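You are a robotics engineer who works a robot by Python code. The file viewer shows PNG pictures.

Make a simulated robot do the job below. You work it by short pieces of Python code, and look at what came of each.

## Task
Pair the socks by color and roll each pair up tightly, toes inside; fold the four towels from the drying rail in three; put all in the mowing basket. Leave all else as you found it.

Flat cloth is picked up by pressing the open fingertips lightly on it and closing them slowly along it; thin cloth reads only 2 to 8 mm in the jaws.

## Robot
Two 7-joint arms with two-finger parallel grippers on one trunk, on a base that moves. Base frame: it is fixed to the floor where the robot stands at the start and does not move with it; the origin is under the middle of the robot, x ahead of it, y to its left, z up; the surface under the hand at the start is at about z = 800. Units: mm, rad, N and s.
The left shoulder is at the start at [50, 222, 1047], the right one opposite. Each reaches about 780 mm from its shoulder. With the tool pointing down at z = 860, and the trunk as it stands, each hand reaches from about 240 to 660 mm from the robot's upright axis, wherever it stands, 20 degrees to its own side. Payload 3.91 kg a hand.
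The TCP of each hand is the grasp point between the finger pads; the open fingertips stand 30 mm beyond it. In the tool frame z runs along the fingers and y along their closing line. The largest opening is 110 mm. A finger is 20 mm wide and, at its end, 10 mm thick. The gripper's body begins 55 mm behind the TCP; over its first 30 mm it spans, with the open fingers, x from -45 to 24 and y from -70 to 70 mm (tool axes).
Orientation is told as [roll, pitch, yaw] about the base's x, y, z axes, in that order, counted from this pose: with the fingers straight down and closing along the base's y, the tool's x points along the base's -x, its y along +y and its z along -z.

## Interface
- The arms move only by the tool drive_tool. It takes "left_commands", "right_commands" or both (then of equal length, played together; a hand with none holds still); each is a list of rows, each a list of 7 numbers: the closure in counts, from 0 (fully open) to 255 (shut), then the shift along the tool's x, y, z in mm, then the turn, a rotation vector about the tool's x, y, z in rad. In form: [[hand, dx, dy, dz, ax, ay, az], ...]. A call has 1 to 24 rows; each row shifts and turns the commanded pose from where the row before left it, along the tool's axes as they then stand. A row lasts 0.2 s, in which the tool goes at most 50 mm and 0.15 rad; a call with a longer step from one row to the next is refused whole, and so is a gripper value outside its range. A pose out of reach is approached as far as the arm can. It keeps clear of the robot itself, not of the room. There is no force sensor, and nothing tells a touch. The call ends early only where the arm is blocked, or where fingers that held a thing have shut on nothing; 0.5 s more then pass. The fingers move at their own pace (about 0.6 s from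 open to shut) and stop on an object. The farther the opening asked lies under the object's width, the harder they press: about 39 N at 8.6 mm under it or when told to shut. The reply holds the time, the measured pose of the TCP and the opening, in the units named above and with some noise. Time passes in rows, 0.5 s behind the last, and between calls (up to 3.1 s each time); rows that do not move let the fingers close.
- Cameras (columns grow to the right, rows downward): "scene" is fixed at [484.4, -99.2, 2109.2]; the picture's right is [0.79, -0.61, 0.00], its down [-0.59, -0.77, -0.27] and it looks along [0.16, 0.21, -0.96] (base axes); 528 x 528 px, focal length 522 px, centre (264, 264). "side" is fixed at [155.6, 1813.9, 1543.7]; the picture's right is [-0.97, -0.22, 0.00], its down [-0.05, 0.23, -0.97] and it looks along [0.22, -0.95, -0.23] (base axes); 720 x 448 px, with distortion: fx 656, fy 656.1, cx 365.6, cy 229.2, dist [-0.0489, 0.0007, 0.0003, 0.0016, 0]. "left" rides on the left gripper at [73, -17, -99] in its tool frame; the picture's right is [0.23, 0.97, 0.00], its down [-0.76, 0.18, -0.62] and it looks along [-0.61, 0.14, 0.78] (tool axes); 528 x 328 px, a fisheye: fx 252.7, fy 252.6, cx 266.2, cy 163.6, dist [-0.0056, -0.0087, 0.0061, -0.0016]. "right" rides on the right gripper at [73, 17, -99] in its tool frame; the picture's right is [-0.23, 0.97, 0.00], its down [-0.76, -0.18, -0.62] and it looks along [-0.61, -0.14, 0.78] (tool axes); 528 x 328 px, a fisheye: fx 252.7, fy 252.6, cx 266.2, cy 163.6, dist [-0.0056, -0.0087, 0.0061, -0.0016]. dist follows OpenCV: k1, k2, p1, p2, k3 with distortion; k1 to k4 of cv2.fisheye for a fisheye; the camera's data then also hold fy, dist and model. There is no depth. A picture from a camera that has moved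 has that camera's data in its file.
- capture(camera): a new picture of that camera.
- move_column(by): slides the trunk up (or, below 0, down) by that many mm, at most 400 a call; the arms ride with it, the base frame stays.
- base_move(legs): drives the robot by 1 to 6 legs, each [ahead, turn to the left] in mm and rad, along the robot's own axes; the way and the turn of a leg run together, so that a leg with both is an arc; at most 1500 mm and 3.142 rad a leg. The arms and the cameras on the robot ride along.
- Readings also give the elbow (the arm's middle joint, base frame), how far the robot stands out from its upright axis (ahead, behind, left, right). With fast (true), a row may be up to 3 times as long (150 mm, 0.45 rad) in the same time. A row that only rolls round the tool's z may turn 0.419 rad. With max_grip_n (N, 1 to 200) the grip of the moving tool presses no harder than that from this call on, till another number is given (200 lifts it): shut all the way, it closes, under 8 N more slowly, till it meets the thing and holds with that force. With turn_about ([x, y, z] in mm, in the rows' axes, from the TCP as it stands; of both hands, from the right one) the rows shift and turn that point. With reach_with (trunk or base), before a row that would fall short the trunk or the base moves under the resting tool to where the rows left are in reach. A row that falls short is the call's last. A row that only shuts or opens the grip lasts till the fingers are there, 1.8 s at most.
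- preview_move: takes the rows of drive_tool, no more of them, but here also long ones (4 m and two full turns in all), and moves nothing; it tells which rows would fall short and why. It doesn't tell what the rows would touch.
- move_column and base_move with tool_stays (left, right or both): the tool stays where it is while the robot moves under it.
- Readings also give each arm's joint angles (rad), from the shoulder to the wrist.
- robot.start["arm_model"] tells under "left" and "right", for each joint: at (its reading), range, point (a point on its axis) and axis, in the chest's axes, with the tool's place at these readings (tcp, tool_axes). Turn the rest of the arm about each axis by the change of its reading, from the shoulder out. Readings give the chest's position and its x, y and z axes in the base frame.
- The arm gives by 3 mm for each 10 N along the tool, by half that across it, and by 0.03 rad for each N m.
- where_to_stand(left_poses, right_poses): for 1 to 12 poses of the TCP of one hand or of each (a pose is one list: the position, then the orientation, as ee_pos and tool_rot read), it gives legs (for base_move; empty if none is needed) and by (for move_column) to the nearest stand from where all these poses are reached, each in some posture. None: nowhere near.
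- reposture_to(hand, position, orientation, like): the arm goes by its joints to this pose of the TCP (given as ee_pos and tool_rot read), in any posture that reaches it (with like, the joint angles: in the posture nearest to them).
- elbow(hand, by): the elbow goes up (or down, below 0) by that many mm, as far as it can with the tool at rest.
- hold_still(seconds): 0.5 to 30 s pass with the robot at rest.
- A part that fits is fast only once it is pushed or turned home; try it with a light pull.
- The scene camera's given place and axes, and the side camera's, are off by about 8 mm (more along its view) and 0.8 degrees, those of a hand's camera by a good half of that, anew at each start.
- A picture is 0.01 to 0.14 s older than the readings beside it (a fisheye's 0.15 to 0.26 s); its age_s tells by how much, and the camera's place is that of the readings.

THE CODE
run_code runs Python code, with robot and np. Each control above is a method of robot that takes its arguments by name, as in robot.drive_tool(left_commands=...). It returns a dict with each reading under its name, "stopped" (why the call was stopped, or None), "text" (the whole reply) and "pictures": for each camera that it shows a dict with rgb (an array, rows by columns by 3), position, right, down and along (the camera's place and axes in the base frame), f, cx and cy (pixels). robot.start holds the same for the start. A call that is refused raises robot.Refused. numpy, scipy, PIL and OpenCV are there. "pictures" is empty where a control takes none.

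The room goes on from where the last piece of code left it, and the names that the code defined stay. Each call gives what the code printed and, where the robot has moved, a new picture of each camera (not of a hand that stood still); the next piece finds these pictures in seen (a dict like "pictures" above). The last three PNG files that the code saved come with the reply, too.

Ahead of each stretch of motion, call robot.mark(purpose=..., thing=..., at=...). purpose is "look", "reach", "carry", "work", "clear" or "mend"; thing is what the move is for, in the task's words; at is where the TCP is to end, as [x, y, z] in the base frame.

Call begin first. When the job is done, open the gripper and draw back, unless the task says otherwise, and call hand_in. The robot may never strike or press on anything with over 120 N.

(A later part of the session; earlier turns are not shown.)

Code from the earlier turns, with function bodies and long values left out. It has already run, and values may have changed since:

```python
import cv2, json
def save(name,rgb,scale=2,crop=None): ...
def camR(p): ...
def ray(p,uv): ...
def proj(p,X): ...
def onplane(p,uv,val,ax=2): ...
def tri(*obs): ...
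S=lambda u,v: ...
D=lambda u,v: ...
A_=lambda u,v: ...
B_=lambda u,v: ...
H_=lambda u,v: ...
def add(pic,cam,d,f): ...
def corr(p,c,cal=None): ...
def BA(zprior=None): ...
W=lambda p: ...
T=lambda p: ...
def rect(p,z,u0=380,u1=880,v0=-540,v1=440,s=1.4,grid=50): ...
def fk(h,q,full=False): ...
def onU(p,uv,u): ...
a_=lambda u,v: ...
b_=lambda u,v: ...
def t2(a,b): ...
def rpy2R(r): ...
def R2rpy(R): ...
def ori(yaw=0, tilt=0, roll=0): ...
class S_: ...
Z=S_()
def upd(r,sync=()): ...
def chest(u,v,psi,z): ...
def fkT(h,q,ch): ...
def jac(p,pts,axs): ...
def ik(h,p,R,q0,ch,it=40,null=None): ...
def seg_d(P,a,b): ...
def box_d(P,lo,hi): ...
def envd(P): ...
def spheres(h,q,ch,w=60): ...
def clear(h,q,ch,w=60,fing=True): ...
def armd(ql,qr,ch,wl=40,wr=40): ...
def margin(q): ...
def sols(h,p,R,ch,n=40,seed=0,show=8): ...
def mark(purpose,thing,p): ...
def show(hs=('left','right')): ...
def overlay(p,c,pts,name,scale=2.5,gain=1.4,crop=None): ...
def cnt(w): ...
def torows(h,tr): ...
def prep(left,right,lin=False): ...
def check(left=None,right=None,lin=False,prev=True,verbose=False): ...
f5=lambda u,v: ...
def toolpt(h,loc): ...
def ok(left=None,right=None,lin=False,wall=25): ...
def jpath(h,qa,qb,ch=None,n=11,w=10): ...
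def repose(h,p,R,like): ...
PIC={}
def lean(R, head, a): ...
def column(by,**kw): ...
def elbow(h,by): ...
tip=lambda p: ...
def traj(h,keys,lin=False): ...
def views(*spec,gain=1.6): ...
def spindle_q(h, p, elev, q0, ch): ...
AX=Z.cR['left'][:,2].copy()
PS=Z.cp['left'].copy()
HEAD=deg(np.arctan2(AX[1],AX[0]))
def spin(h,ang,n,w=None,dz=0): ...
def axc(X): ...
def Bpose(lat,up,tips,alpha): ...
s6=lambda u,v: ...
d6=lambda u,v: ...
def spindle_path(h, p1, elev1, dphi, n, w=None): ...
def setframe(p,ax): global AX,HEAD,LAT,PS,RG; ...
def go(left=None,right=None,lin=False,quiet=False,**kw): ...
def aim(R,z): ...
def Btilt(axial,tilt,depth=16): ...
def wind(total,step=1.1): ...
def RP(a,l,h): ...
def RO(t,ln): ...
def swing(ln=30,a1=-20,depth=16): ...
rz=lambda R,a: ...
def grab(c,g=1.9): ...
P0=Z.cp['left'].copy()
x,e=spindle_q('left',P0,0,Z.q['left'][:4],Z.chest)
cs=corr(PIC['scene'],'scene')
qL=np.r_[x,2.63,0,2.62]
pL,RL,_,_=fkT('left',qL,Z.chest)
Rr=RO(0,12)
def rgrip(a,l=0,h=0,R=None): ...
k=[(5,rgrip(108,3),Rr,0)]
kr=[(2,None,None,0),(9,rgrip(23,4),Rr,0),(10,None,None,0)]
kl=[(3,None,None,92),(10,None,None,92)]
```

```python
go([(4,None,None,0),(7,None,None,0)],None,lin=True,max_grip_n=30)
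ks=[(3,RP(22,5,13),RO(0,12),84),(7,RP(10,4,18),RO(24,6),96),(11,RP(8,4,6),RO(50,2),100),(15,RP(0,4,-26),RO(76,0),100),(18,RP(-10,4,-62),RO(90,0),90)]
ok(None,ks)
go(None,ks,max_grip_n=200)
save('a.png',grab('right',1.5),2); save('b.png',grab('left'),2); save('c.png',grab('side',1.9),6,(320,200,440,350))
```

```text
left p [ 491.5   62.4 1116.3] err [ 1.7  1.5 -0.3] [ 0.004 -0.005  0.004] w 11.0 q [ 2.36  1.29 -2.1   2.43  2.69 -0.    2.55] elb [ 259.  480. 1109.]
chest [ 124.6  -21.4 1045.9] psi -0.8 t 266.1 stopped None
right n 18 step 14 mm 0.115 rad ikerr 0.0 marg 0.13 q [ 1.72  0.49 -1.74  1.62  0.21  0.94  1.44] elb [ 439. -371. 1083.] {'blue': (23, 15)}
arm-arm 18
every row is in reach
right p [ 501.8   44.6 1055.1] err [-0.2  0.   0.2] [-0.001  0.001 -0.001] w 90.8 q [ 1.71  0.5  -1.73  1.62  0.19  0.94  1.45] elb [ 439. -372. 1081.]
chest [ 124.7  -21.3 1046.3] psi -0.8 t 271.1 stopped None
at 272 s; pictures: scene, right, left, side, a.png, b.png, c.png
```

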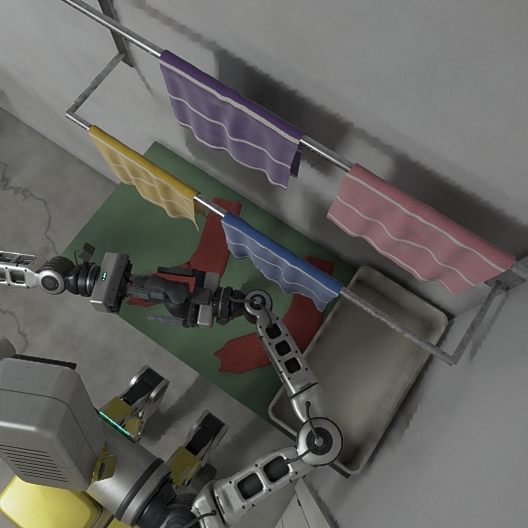

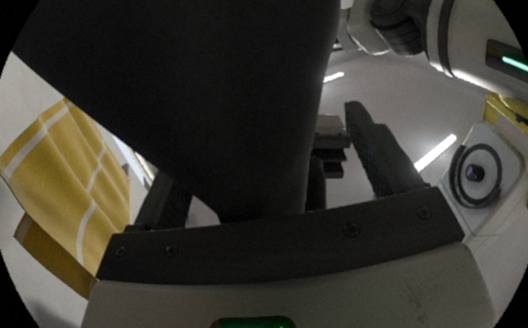

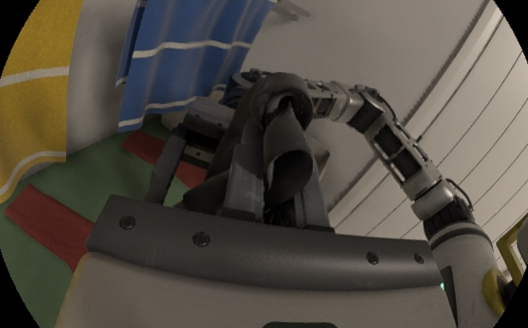

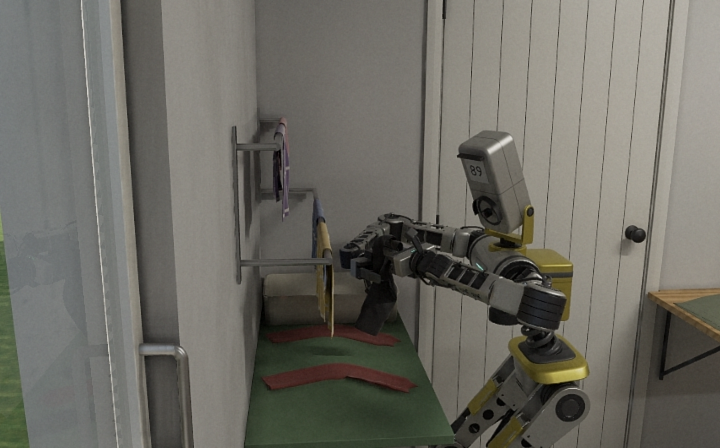

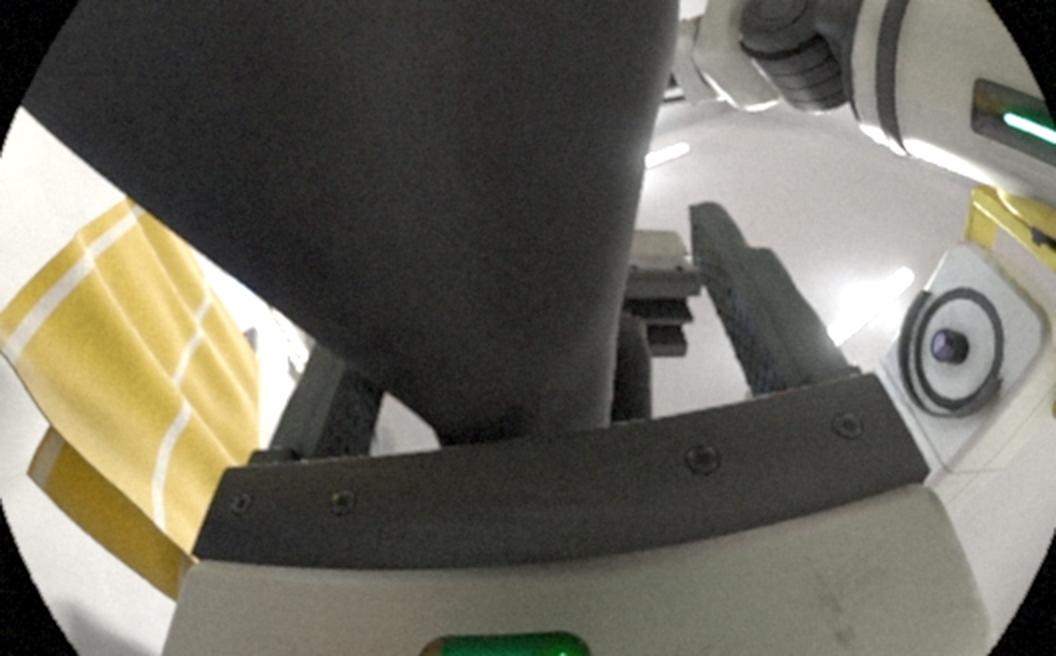

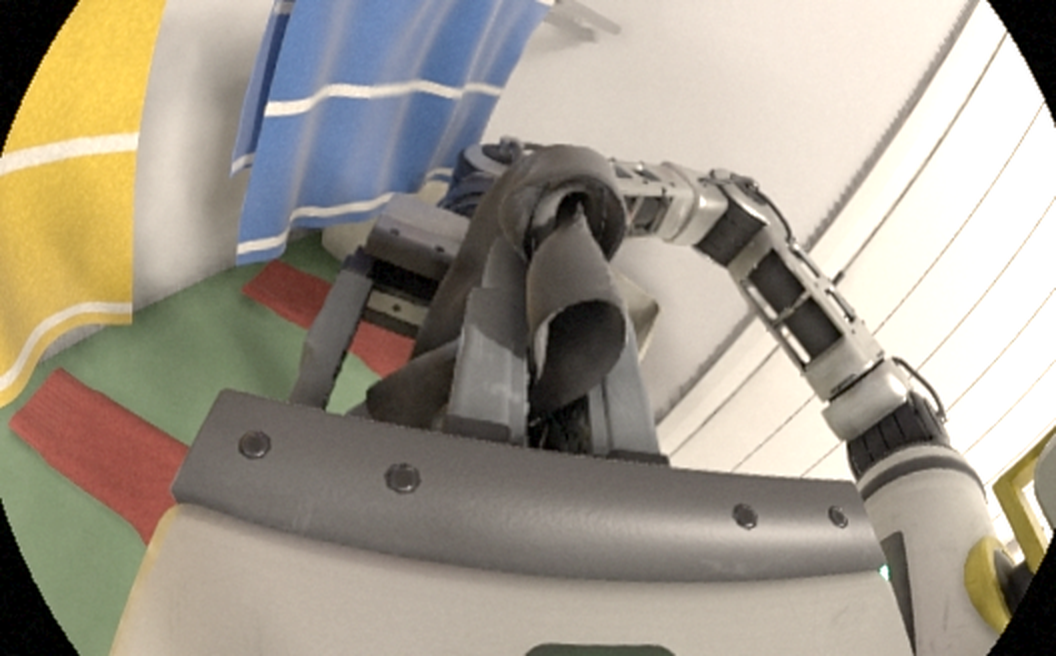

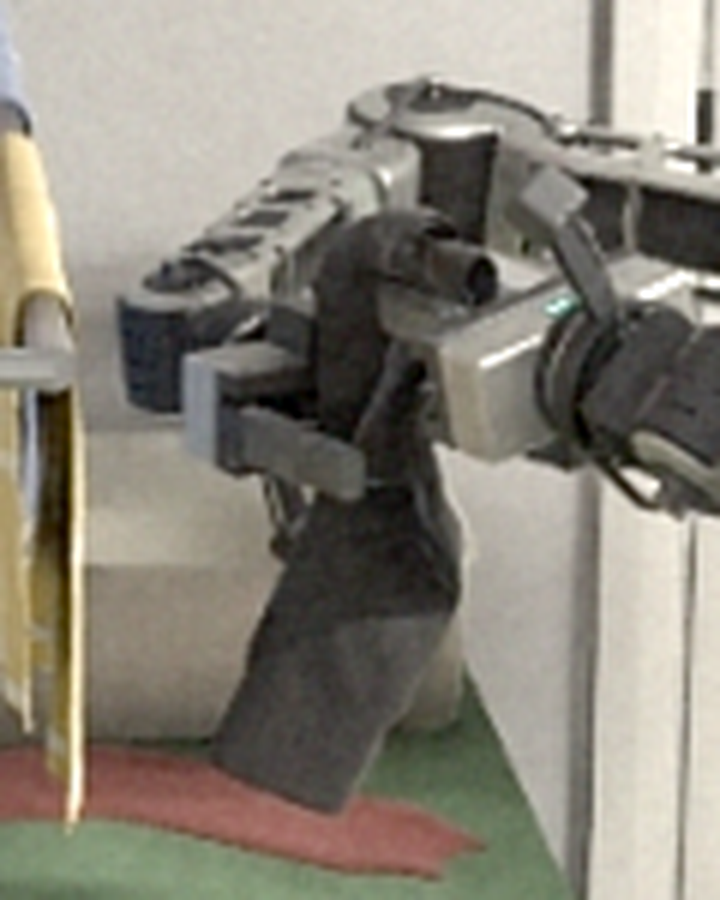

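```python
mark('work','black sock roll',PS)
go(None,[(5,RP(-12,9,-61),None,8.5),(6,None,None,8.5)],lin=True)
wind(3.3)
save('a.png',grab('right',1.5),2); save('b.png',grab('left'),2); save('c.png',np.hstack([cv2.resize(grab('side',1.9)[200:350,320:440],(600,750),interpolation=cv2.INTER_CUBIC),cv2.resize(grab('scene',1.5)[230:355,90:240],(900,750),interpolation=cv2.INTER_CUBIC)]),1)
```

```text
right p [ 505.7   48.2 1055.9] err [ 0.1 -0.4  0. ] [ 0.     0.002 -0.002] w 8.0 q [ 1.71  0.48 -1.73  1.6   0.19  0.94  1.45] elb [ 441. -367. 1081.]
chest [ 124.7  -21.5 1046.3] psi -0.8 t 273.3 stopped None
0 give [ 0.5 -0.1  0.9] [-0.3  0.  -0.7] w {'left': 11.0, 'right': 8.0} q [ 2.13 -0.02  2.  ]
1 give [-0.2  0.2 -0.3] [0.2 0.2 0.7] w {'left': 10.6, 'right': 7.6} q [ 1.57 -0.04  1.46]
2 give [-0.1  0.   0.1] [-0.4  0.3  0.5] w {'left': 10.6, 'right': 7.6} q [ 1.5  -0.05  0.44]
at 277 s; pictures: scene, right, left, side, a.png, b.png, c.png
```

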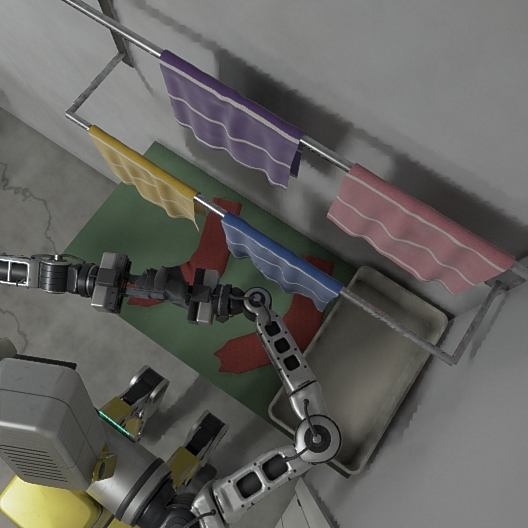

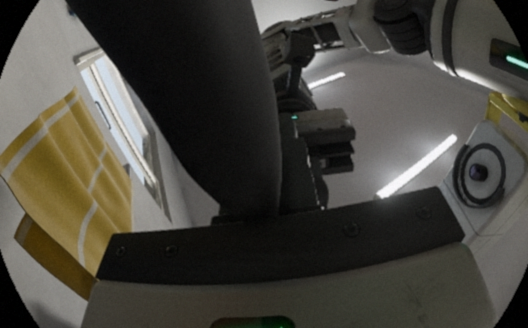

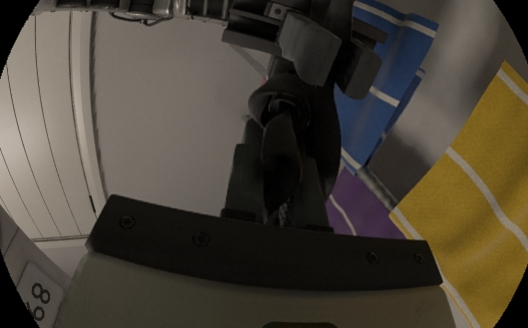

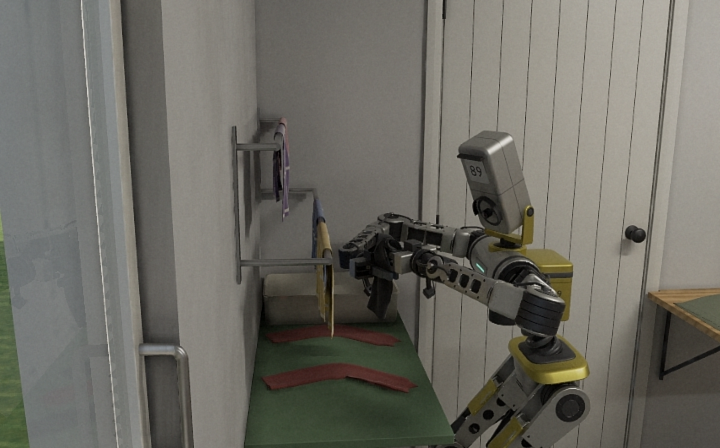

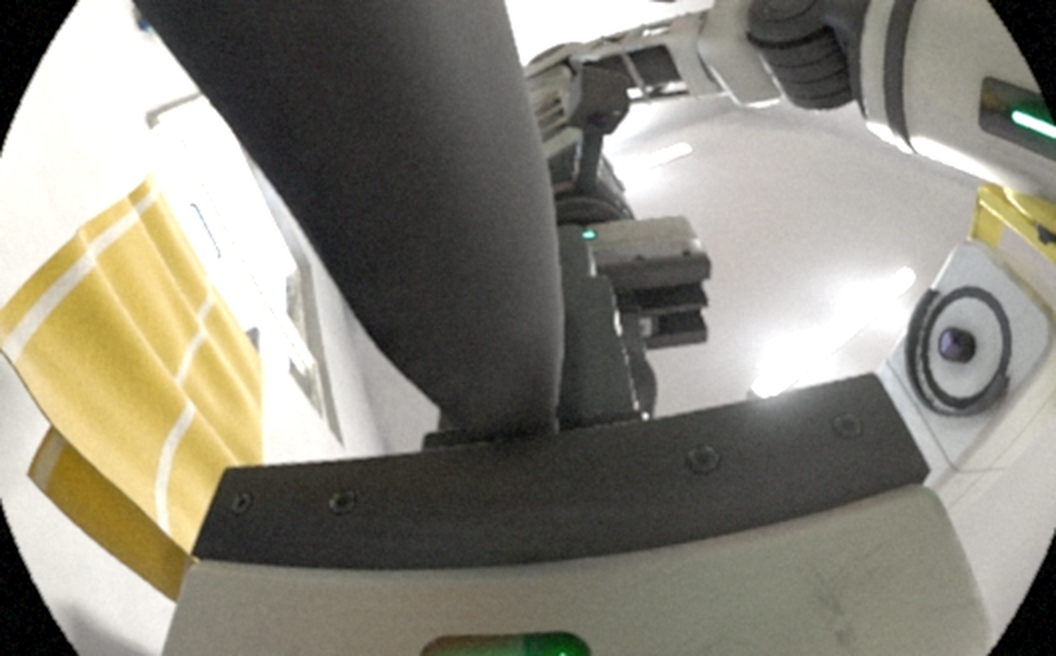

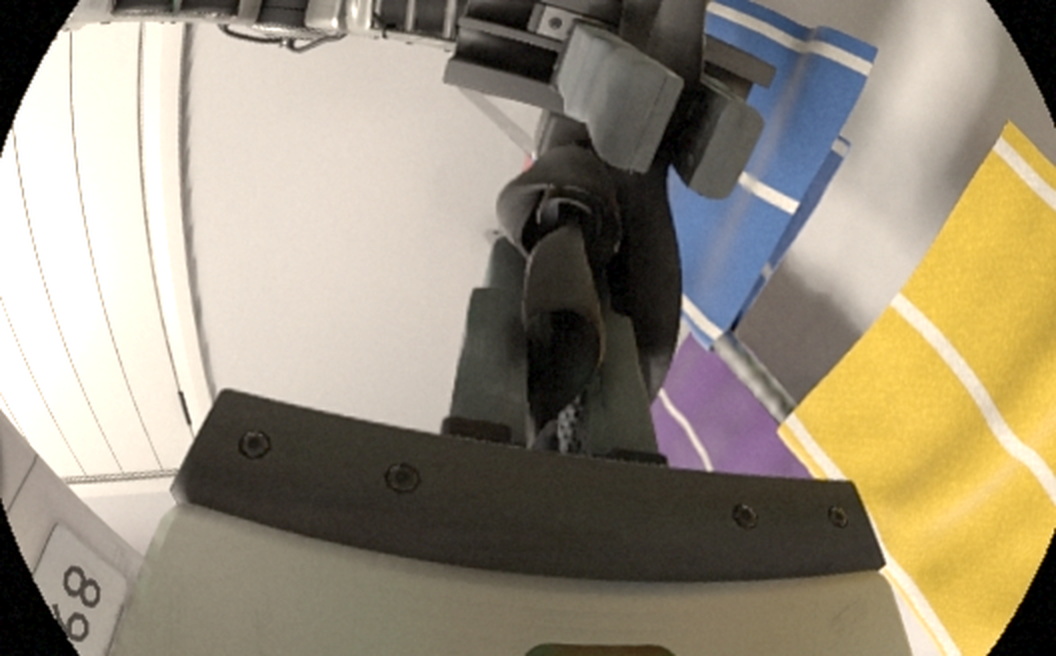

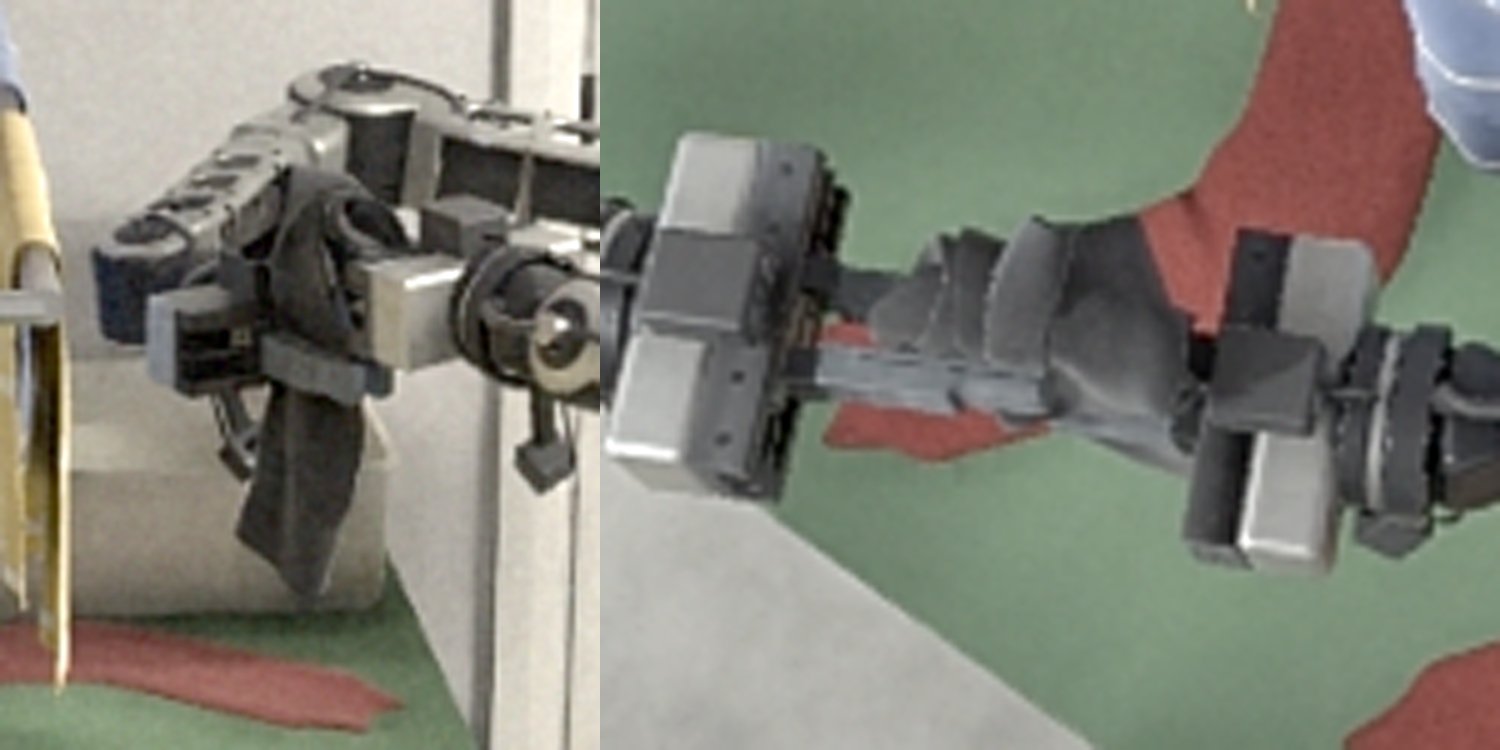

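```python
def trio():
    save('a.png',grab('right',1.5),2); save('b.png',grab('left'),2); save('c.png',np.hstack([cv2.resize(grab('side',1.9)[200:350,320:440],(600,750),interpolation=cv2.INTER_CUBIC),cv2.resize(grab('scene',1.5)[230:355,90:240],(900,750),interpolation=cv2.INTER_CUBIC)]),1)
wind(2.9)
trio()
```

```text
0 give [ 0.1 -0.1 -0.1] [-0.  -0.7  1. ] w {'left': 10.6, 'right': 7.6} q [ 1.43 -0.05 -0.45]
1 give [-0.  -0.1 -0.2] [ 0.3 -0.   0.4] w {'left': 10.6, 'right': 7.6} q [ 0.88  0.   -0.87]
2 give [-0.  -0.1 -0.1] [ 0.3 -0.1  0.5] w {'left': 10.6, 'right': 7.6} q [ 0.37  0.   -1.32]
at 283 s; pictures: scene, left, side, a.png, b.png, c.png
```

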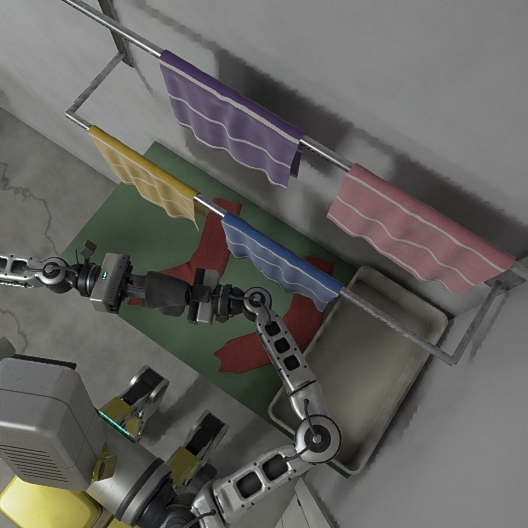

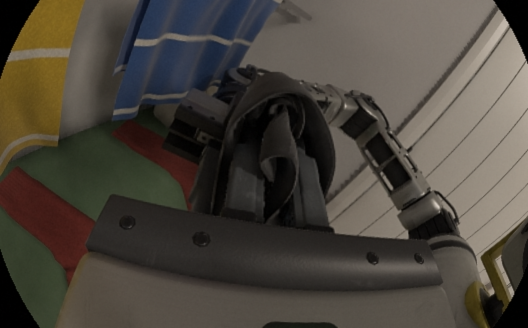

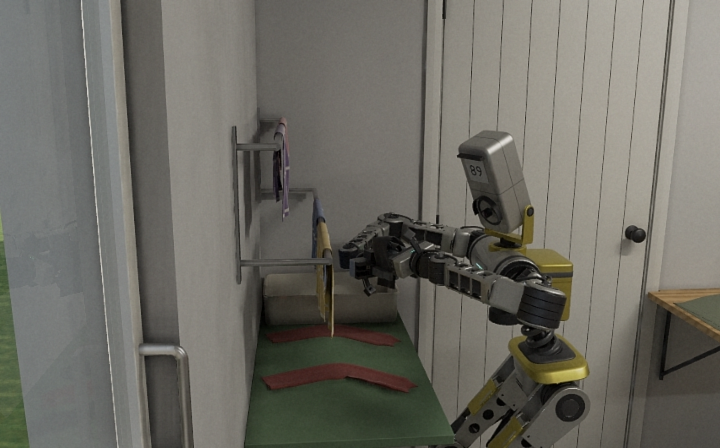

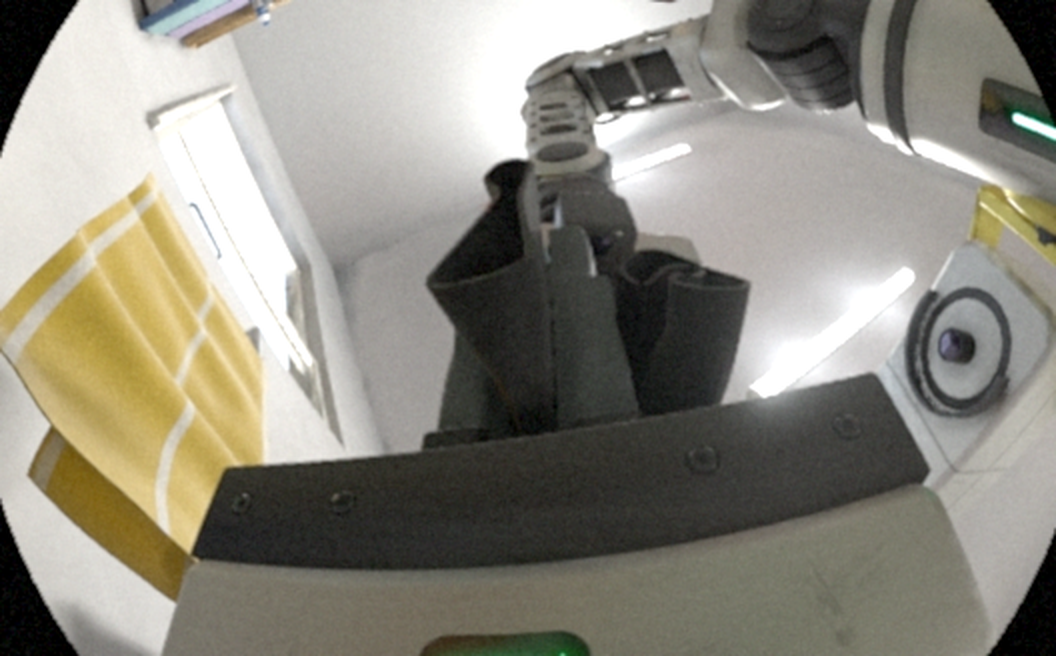

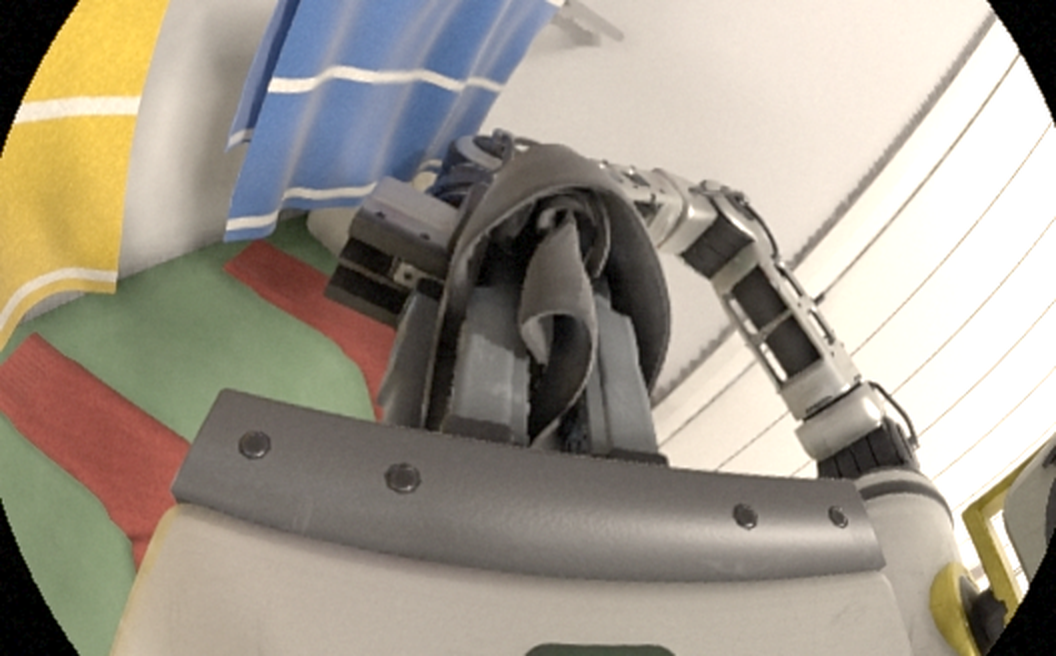

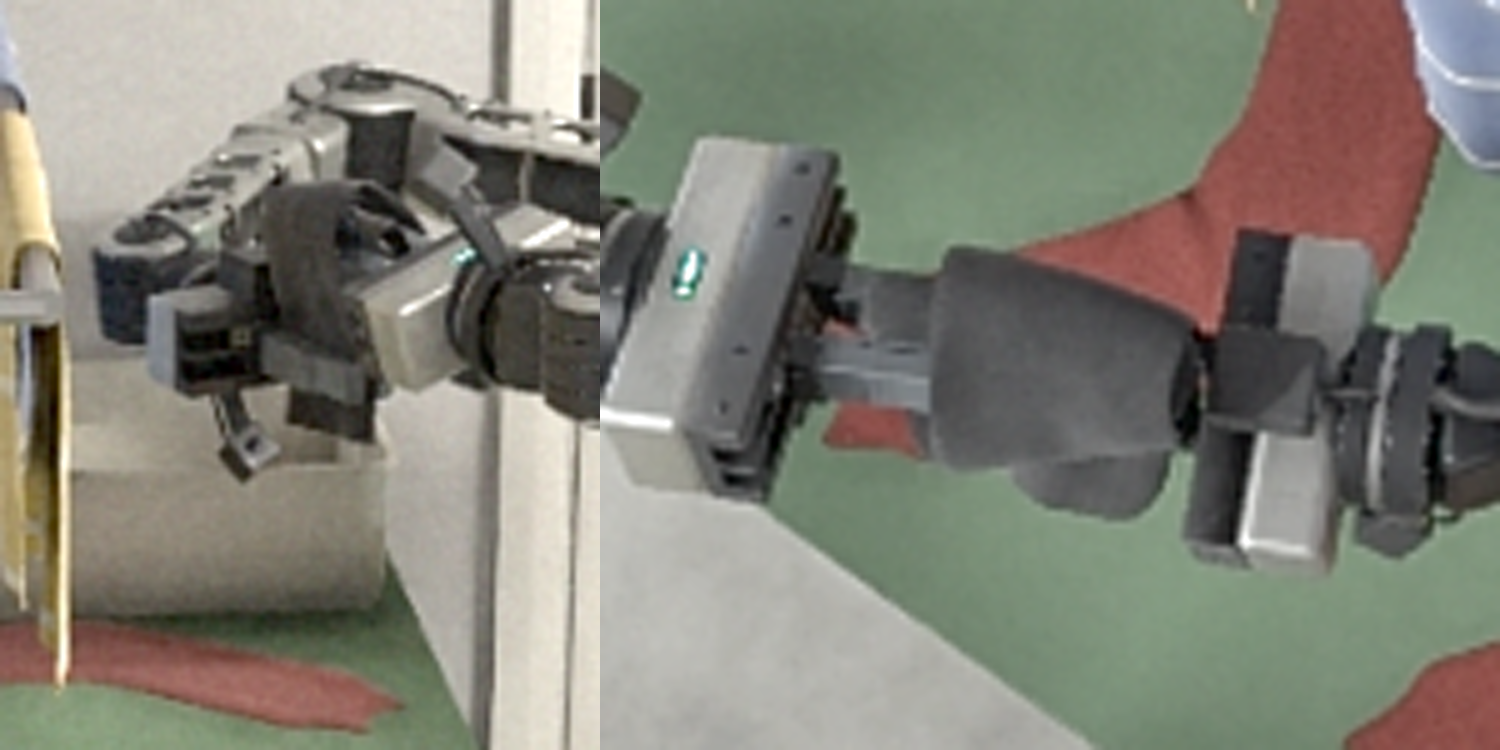

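```python
ku=[(3,RP(-5,4,-60),RO(90,0),96),(6,RP(3,2,-26),RO(76,0),100),(10,RP(10,2,6),RO(50,2),100),(14,RP(12,3,16),RO(24,7),96),(18,rgrip(14,2,-3),Rr,76)]
ok(None,ku)
mark('reach','black sock roll',ku[-1][1])
go(None,ku)
trio()
```

```text
right n 18 step 14 mm 0.115 rad ikerr 0.0 marg 0.15 q [ 2.47 -0.19 -2.14  0.93 -0.37  1.85  2.01] elb [ 360. -174. 1266.] {'blue': (22, 1)}
arm-arm 30
every row is in reach
right p [ 514.2   23.4 1125.2] err [1.2 0.2 0.5] [ 0.001 -0.001 -0.   ] w 76.0 q [ 2.47 -0.19 -2.13  0.92 -0.38  1.86  2.01] elb [ 361. -174. 1265.]
chest [ 124.9  -21.4 1046.1] psi -0.8 t 291.8 stopped None
at 292 s; pictures: scene, right, side, a.png, b.png, c.png
```

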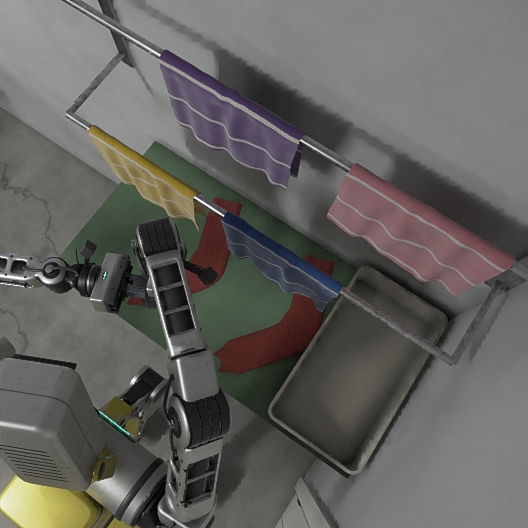

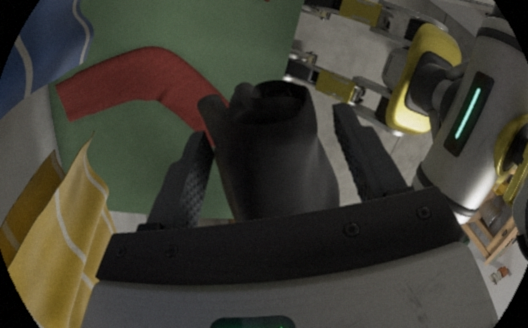

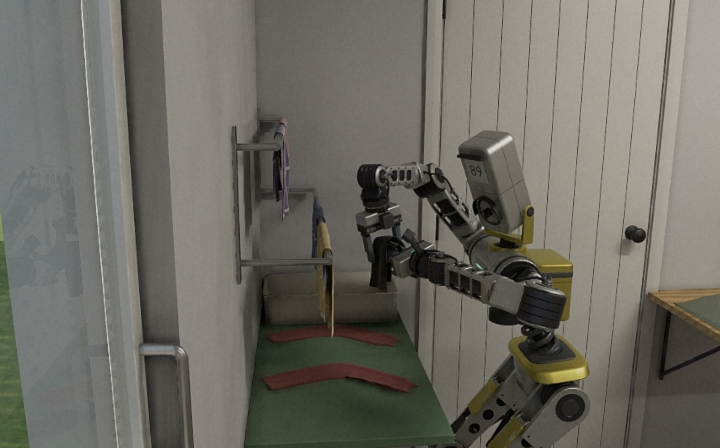

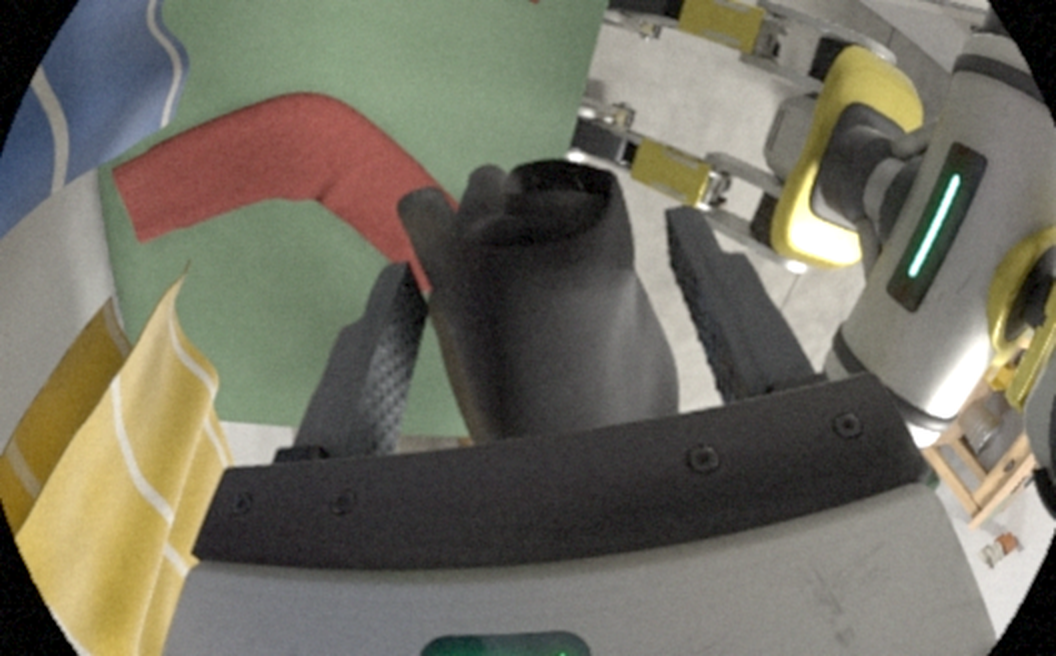

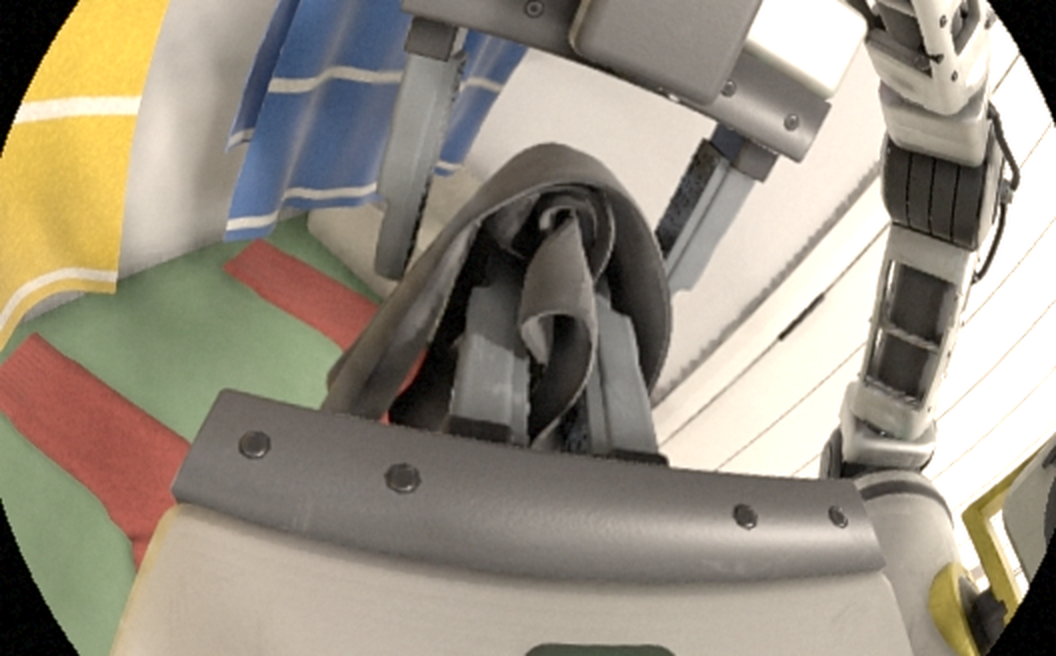

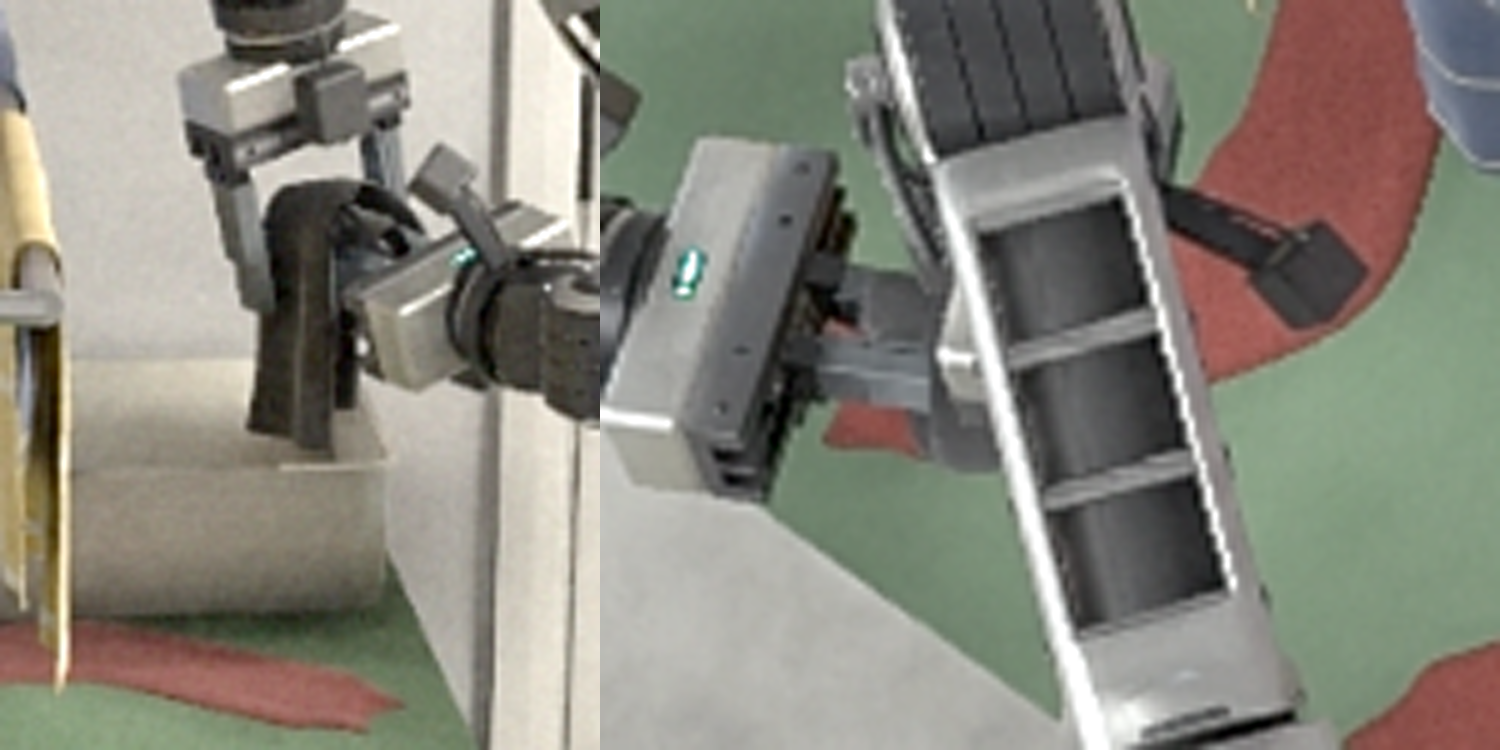

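```python
go(None,[(4,None,None,0),(7,None,None,0)],lin=True,max_grip_n=20)
pl=Z.cp['left'].copy()
mark('clear','black sock roll',pl-80*AX)
kl=[(2,None,None,19),(3,None,None,19),(8,pl-36*AX,None,21)]
ok(kl,None,lin=True)
go(kl,None,lin=True)
show(('right',))
trio()
```

```text
right p [ 513.1   21.9 1124.9] err [ 0.1 -1.4  0.2] [-0.008  0.008  0.005] w 17.1 q [ 2.46 -0.19 -2.13  0.92 -0.38  1.87  2.  ] elb [ 362. -173. 1265.]
chest [ 124.7  -21.5 1046.1] psi -0.8 t 296.2 stopped None
left n 8 step 7 mm 0.000 rad ikerr 0.1 marg 0.02 q [ 2.82  1.42 -2.54  2.47 -0.14  0.13 -0.82] elb [ 215.  492. 1093.] {}
arm-arm 9
every row is in reach
left p [ 473.5   93.  1117.3] err [-0.2 -0.   0.7] [ 0.005 -0.007 -0.   ] w 19.0 q [ 2.86  1.42 -2.58  2.47 -0.08  0.13 -0.88] elb [ 214.  492. 1096.]
chest [ 124.7  -21.5 1046.1] psi -0.8 t 298.9 stopped None
right p [ 514.    23.2 1124.4] err [ 1.  -0.1 -0.3] [-0.006  0.001  0.003] w 16.3 q [ 2.46 -0.2  -2.13  0.92 -0.38  1.86  2.01] elb [ 361. -173. 1264.]
chest [ 124.7  -21.5 1046.1] psi -0.8 t 298.9 stopped None
at 299 s; pictures: scene, right, left, side, a.png, b.png, c.png
```

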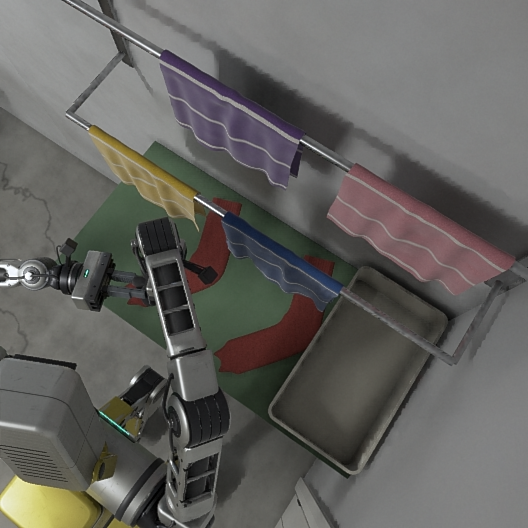

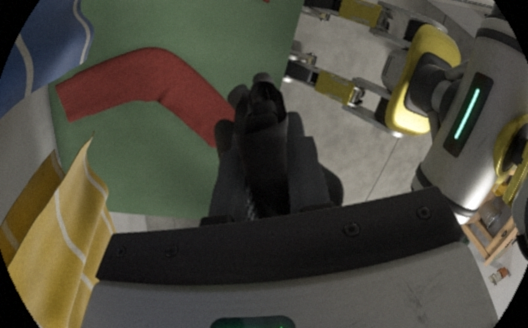

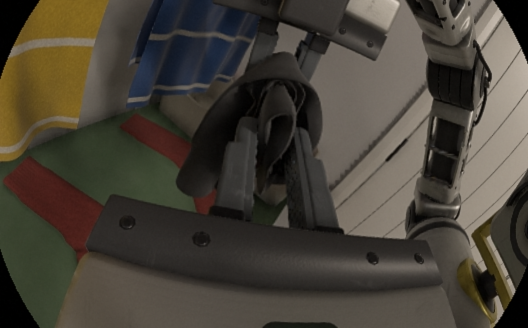

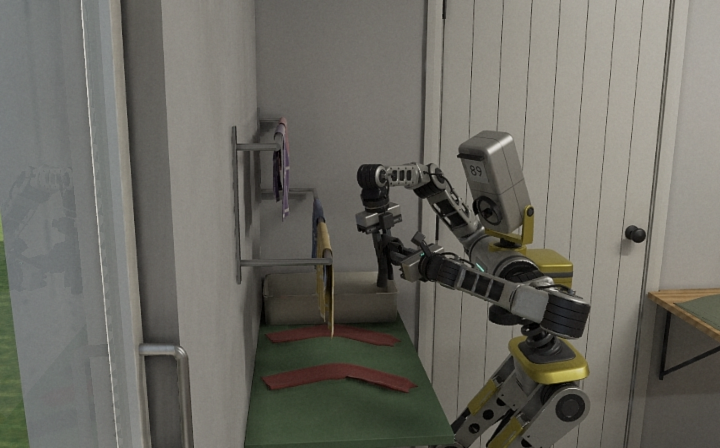

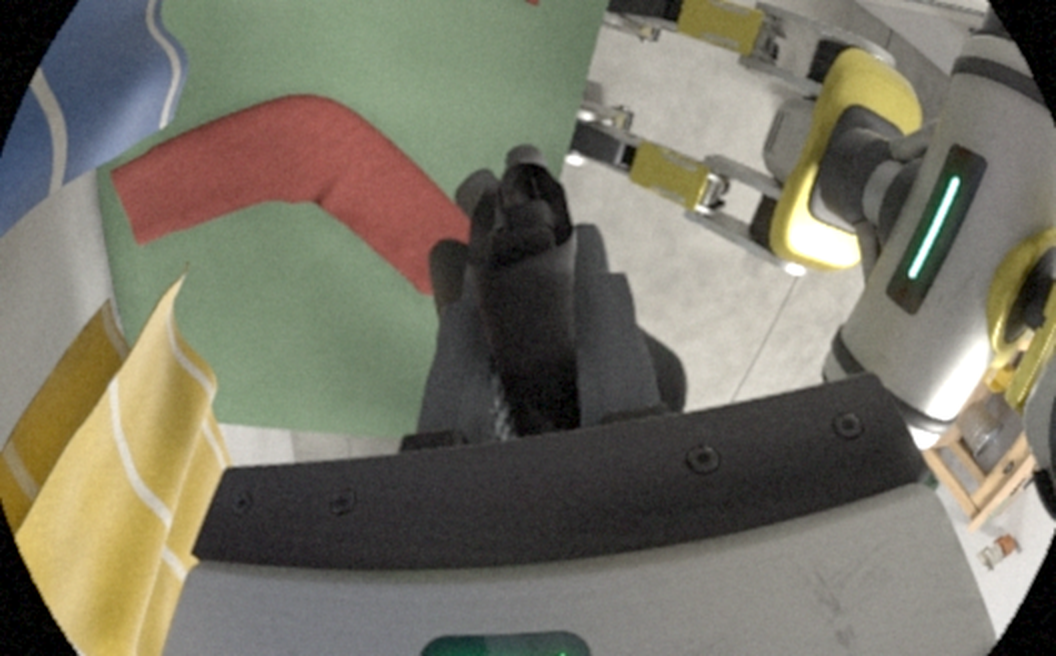

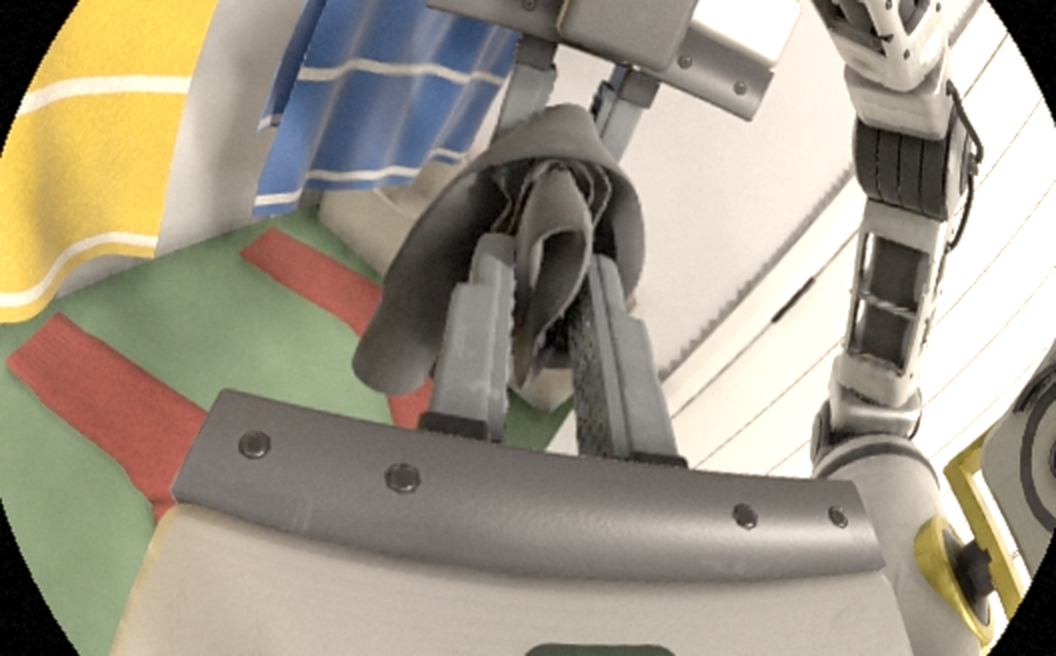

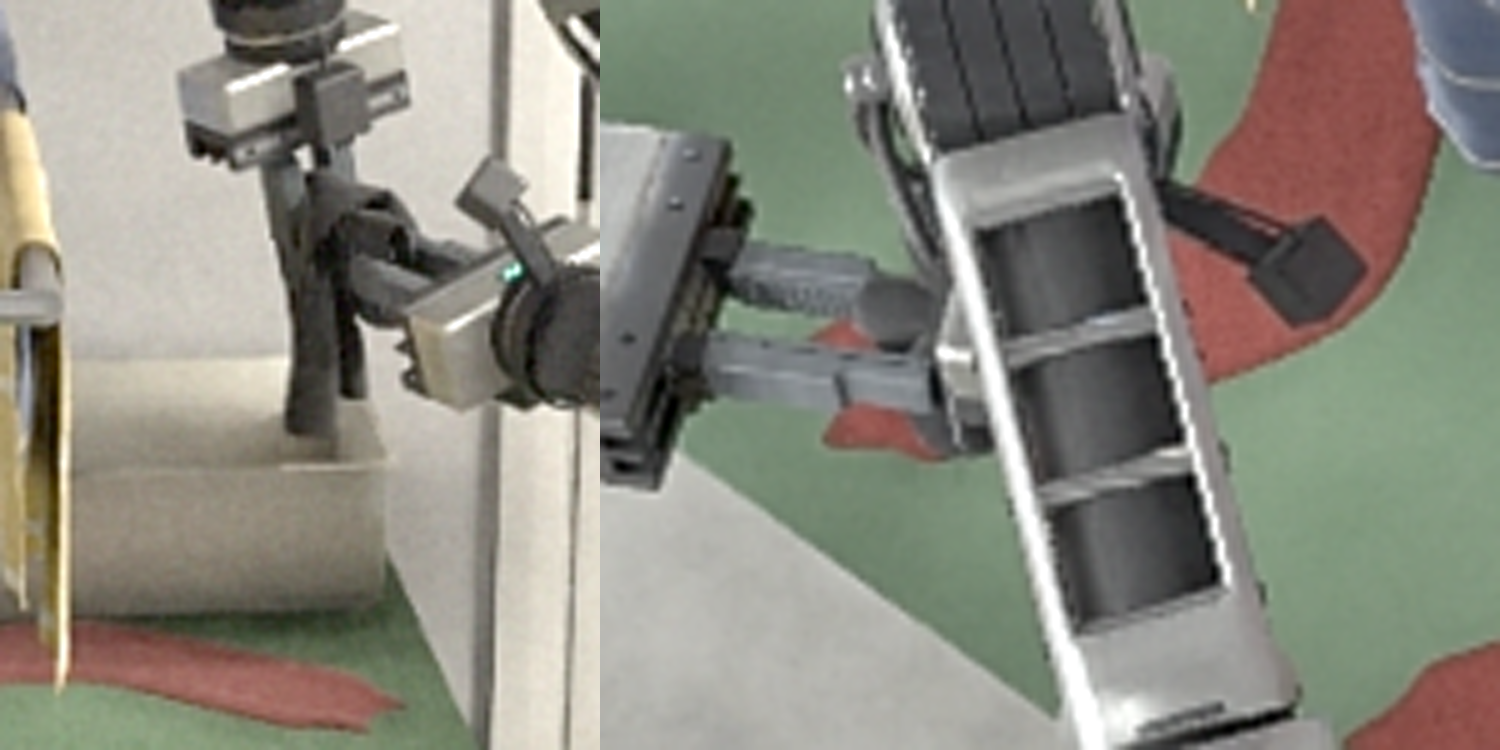

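```python
def RB(ln,yaw=90): return lean(ori(yaw,0,0),0,ln)
pr=Z.cp['right'].copy(); A=np.array
kc=[(3,pr+42*AX,Z.cR['right'],0),(7,A([535,-150,1095.]),RB(0,104),0),(11,A([545,-305,1040.]),RB(8,93),0),(14,A([590,-360,995.]),RB(10),0),(17,A([640,-362,930.]),RB(10),0)]
check(None,kc,verbose=True)
kd=kc+[(20,A([690,-362,880.]),RB(16),0),(23,A([750,-362,858.]),RB(28),0),(26,A([790,-362,848.]),RB(38),0)]
check(None,kd)
```

```text
1 right [ 519.   14. 1125.] [ 2.46 -0.17 -2.14  0.93 -0.39  1.86  1.99] [ 363. -180. 1265.]
2 right [ 527.    2. 1125.] [ 2.45 -0.15 -2.15  0.94 -0.41  1.86  1.97] [ 366. -187. 1265.]
3 right [ 532.  -14. 1125.] [ 2.46 -0.1  -2.16  0.97 -0.42  1.86  1.95] [ 366. -200. 1267.]
4 right [ 533.  -39. 1122.] [ 2.51 -0.01 -2.18  1.12 -0.44  1.76  1.99] [ 357. -229. 1280.]
5 right [ 534.  -73. 1115.] [ 2.56  0.11 -2.22  1.28 -0.47  1.66  2.02] [ 344. -265. 1289.]
6 right [ 534. -112. 1105.] [ 2.62  0.24 -2.27  1.44 -0.52  1.57  2.04] [ 329. -302. 1293.]
7 right [ 535. -150. 1095.] [ 2.66  0.35 -2.33  1.56 -0.58  1.49  2.06] [ 314. -335. 1292.]
8 right [ 536. -190. 1084.] [ 2.7   0.45 -2.39  1.65 -0.64  1.44  2.07] [ 300. -364. 1287.]
9 right [ 538. -233. 1070.] [ 2.74  0.56 -2.47  1.72 -0.72  1.4   2.06] [ 285. -394. 1278.]
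10 right [ 541. -274. 1055.] [ 2.73  0.71 -2.47  1.77 -0.86  1.4   2.1 ] [ 278. -430. 1254.]
11 right [ 545. -305. 1040.] [ 2.75  0.78 -2.54  1.8  -0.94  1.36  2.1 ] [ 268. -448. 1242.]
12 right [ 555. -330. 1026.] [ 2.7   0.85 -2.53  1.77 -1.01  1.36  2.08] [ 270. -462. 1224.]
13 right [ 572. -351. 1011.] [ 2.64  0.88 -2.53  1.71 -1.06  1.34  2.04] [ 278. -468. 1212.]
14 right [ 590. -360.  995.] [ 2.58  0.87 -2.53  1.66 -1.08  1.29  2.02] [ 290. -467. 1206.]
15 right [ 608. -361.  973.] [ 2.49  0.84 -2.53  1.61 -1.08  1.23  2.01] [ 307. -461. 1200.]
16 right [ 627. -362.  948.] [ 2.39  0.81 -2.52  1.55 -1.09  1.17  1.98] [ 326. -453. 1192.]
17 right [ 640. -362.  930.] [ 2.33  0.78 -2.52  1.5  -1.08  1.13  1.97] [ 340. -448. 1185.]
right n 17 step 46 mm 0.076 rad ikerr 0.0 marg 0.03 q [ 2.33  0.78 -2.52  1.5  -1.08  1.13  1.97] elb [ 340. -448. 1185.] {'rwall': (-21, 13)}
arm-arm 52
every row is in reach
right n 26 step 46 mm 0.076 rad ikerr 0.0 marg 0.03 q [ 1.91  0.6  -2.47  1.12 -1.26  0.48  2.03] elb [ 413. -406. 1115.] {'table': (20, 26), 'rwall': (-21, 13), 'basket': (24, 26)}
arm-arm 52
every row is in reach
at 299 s; pictures: scene, side
```

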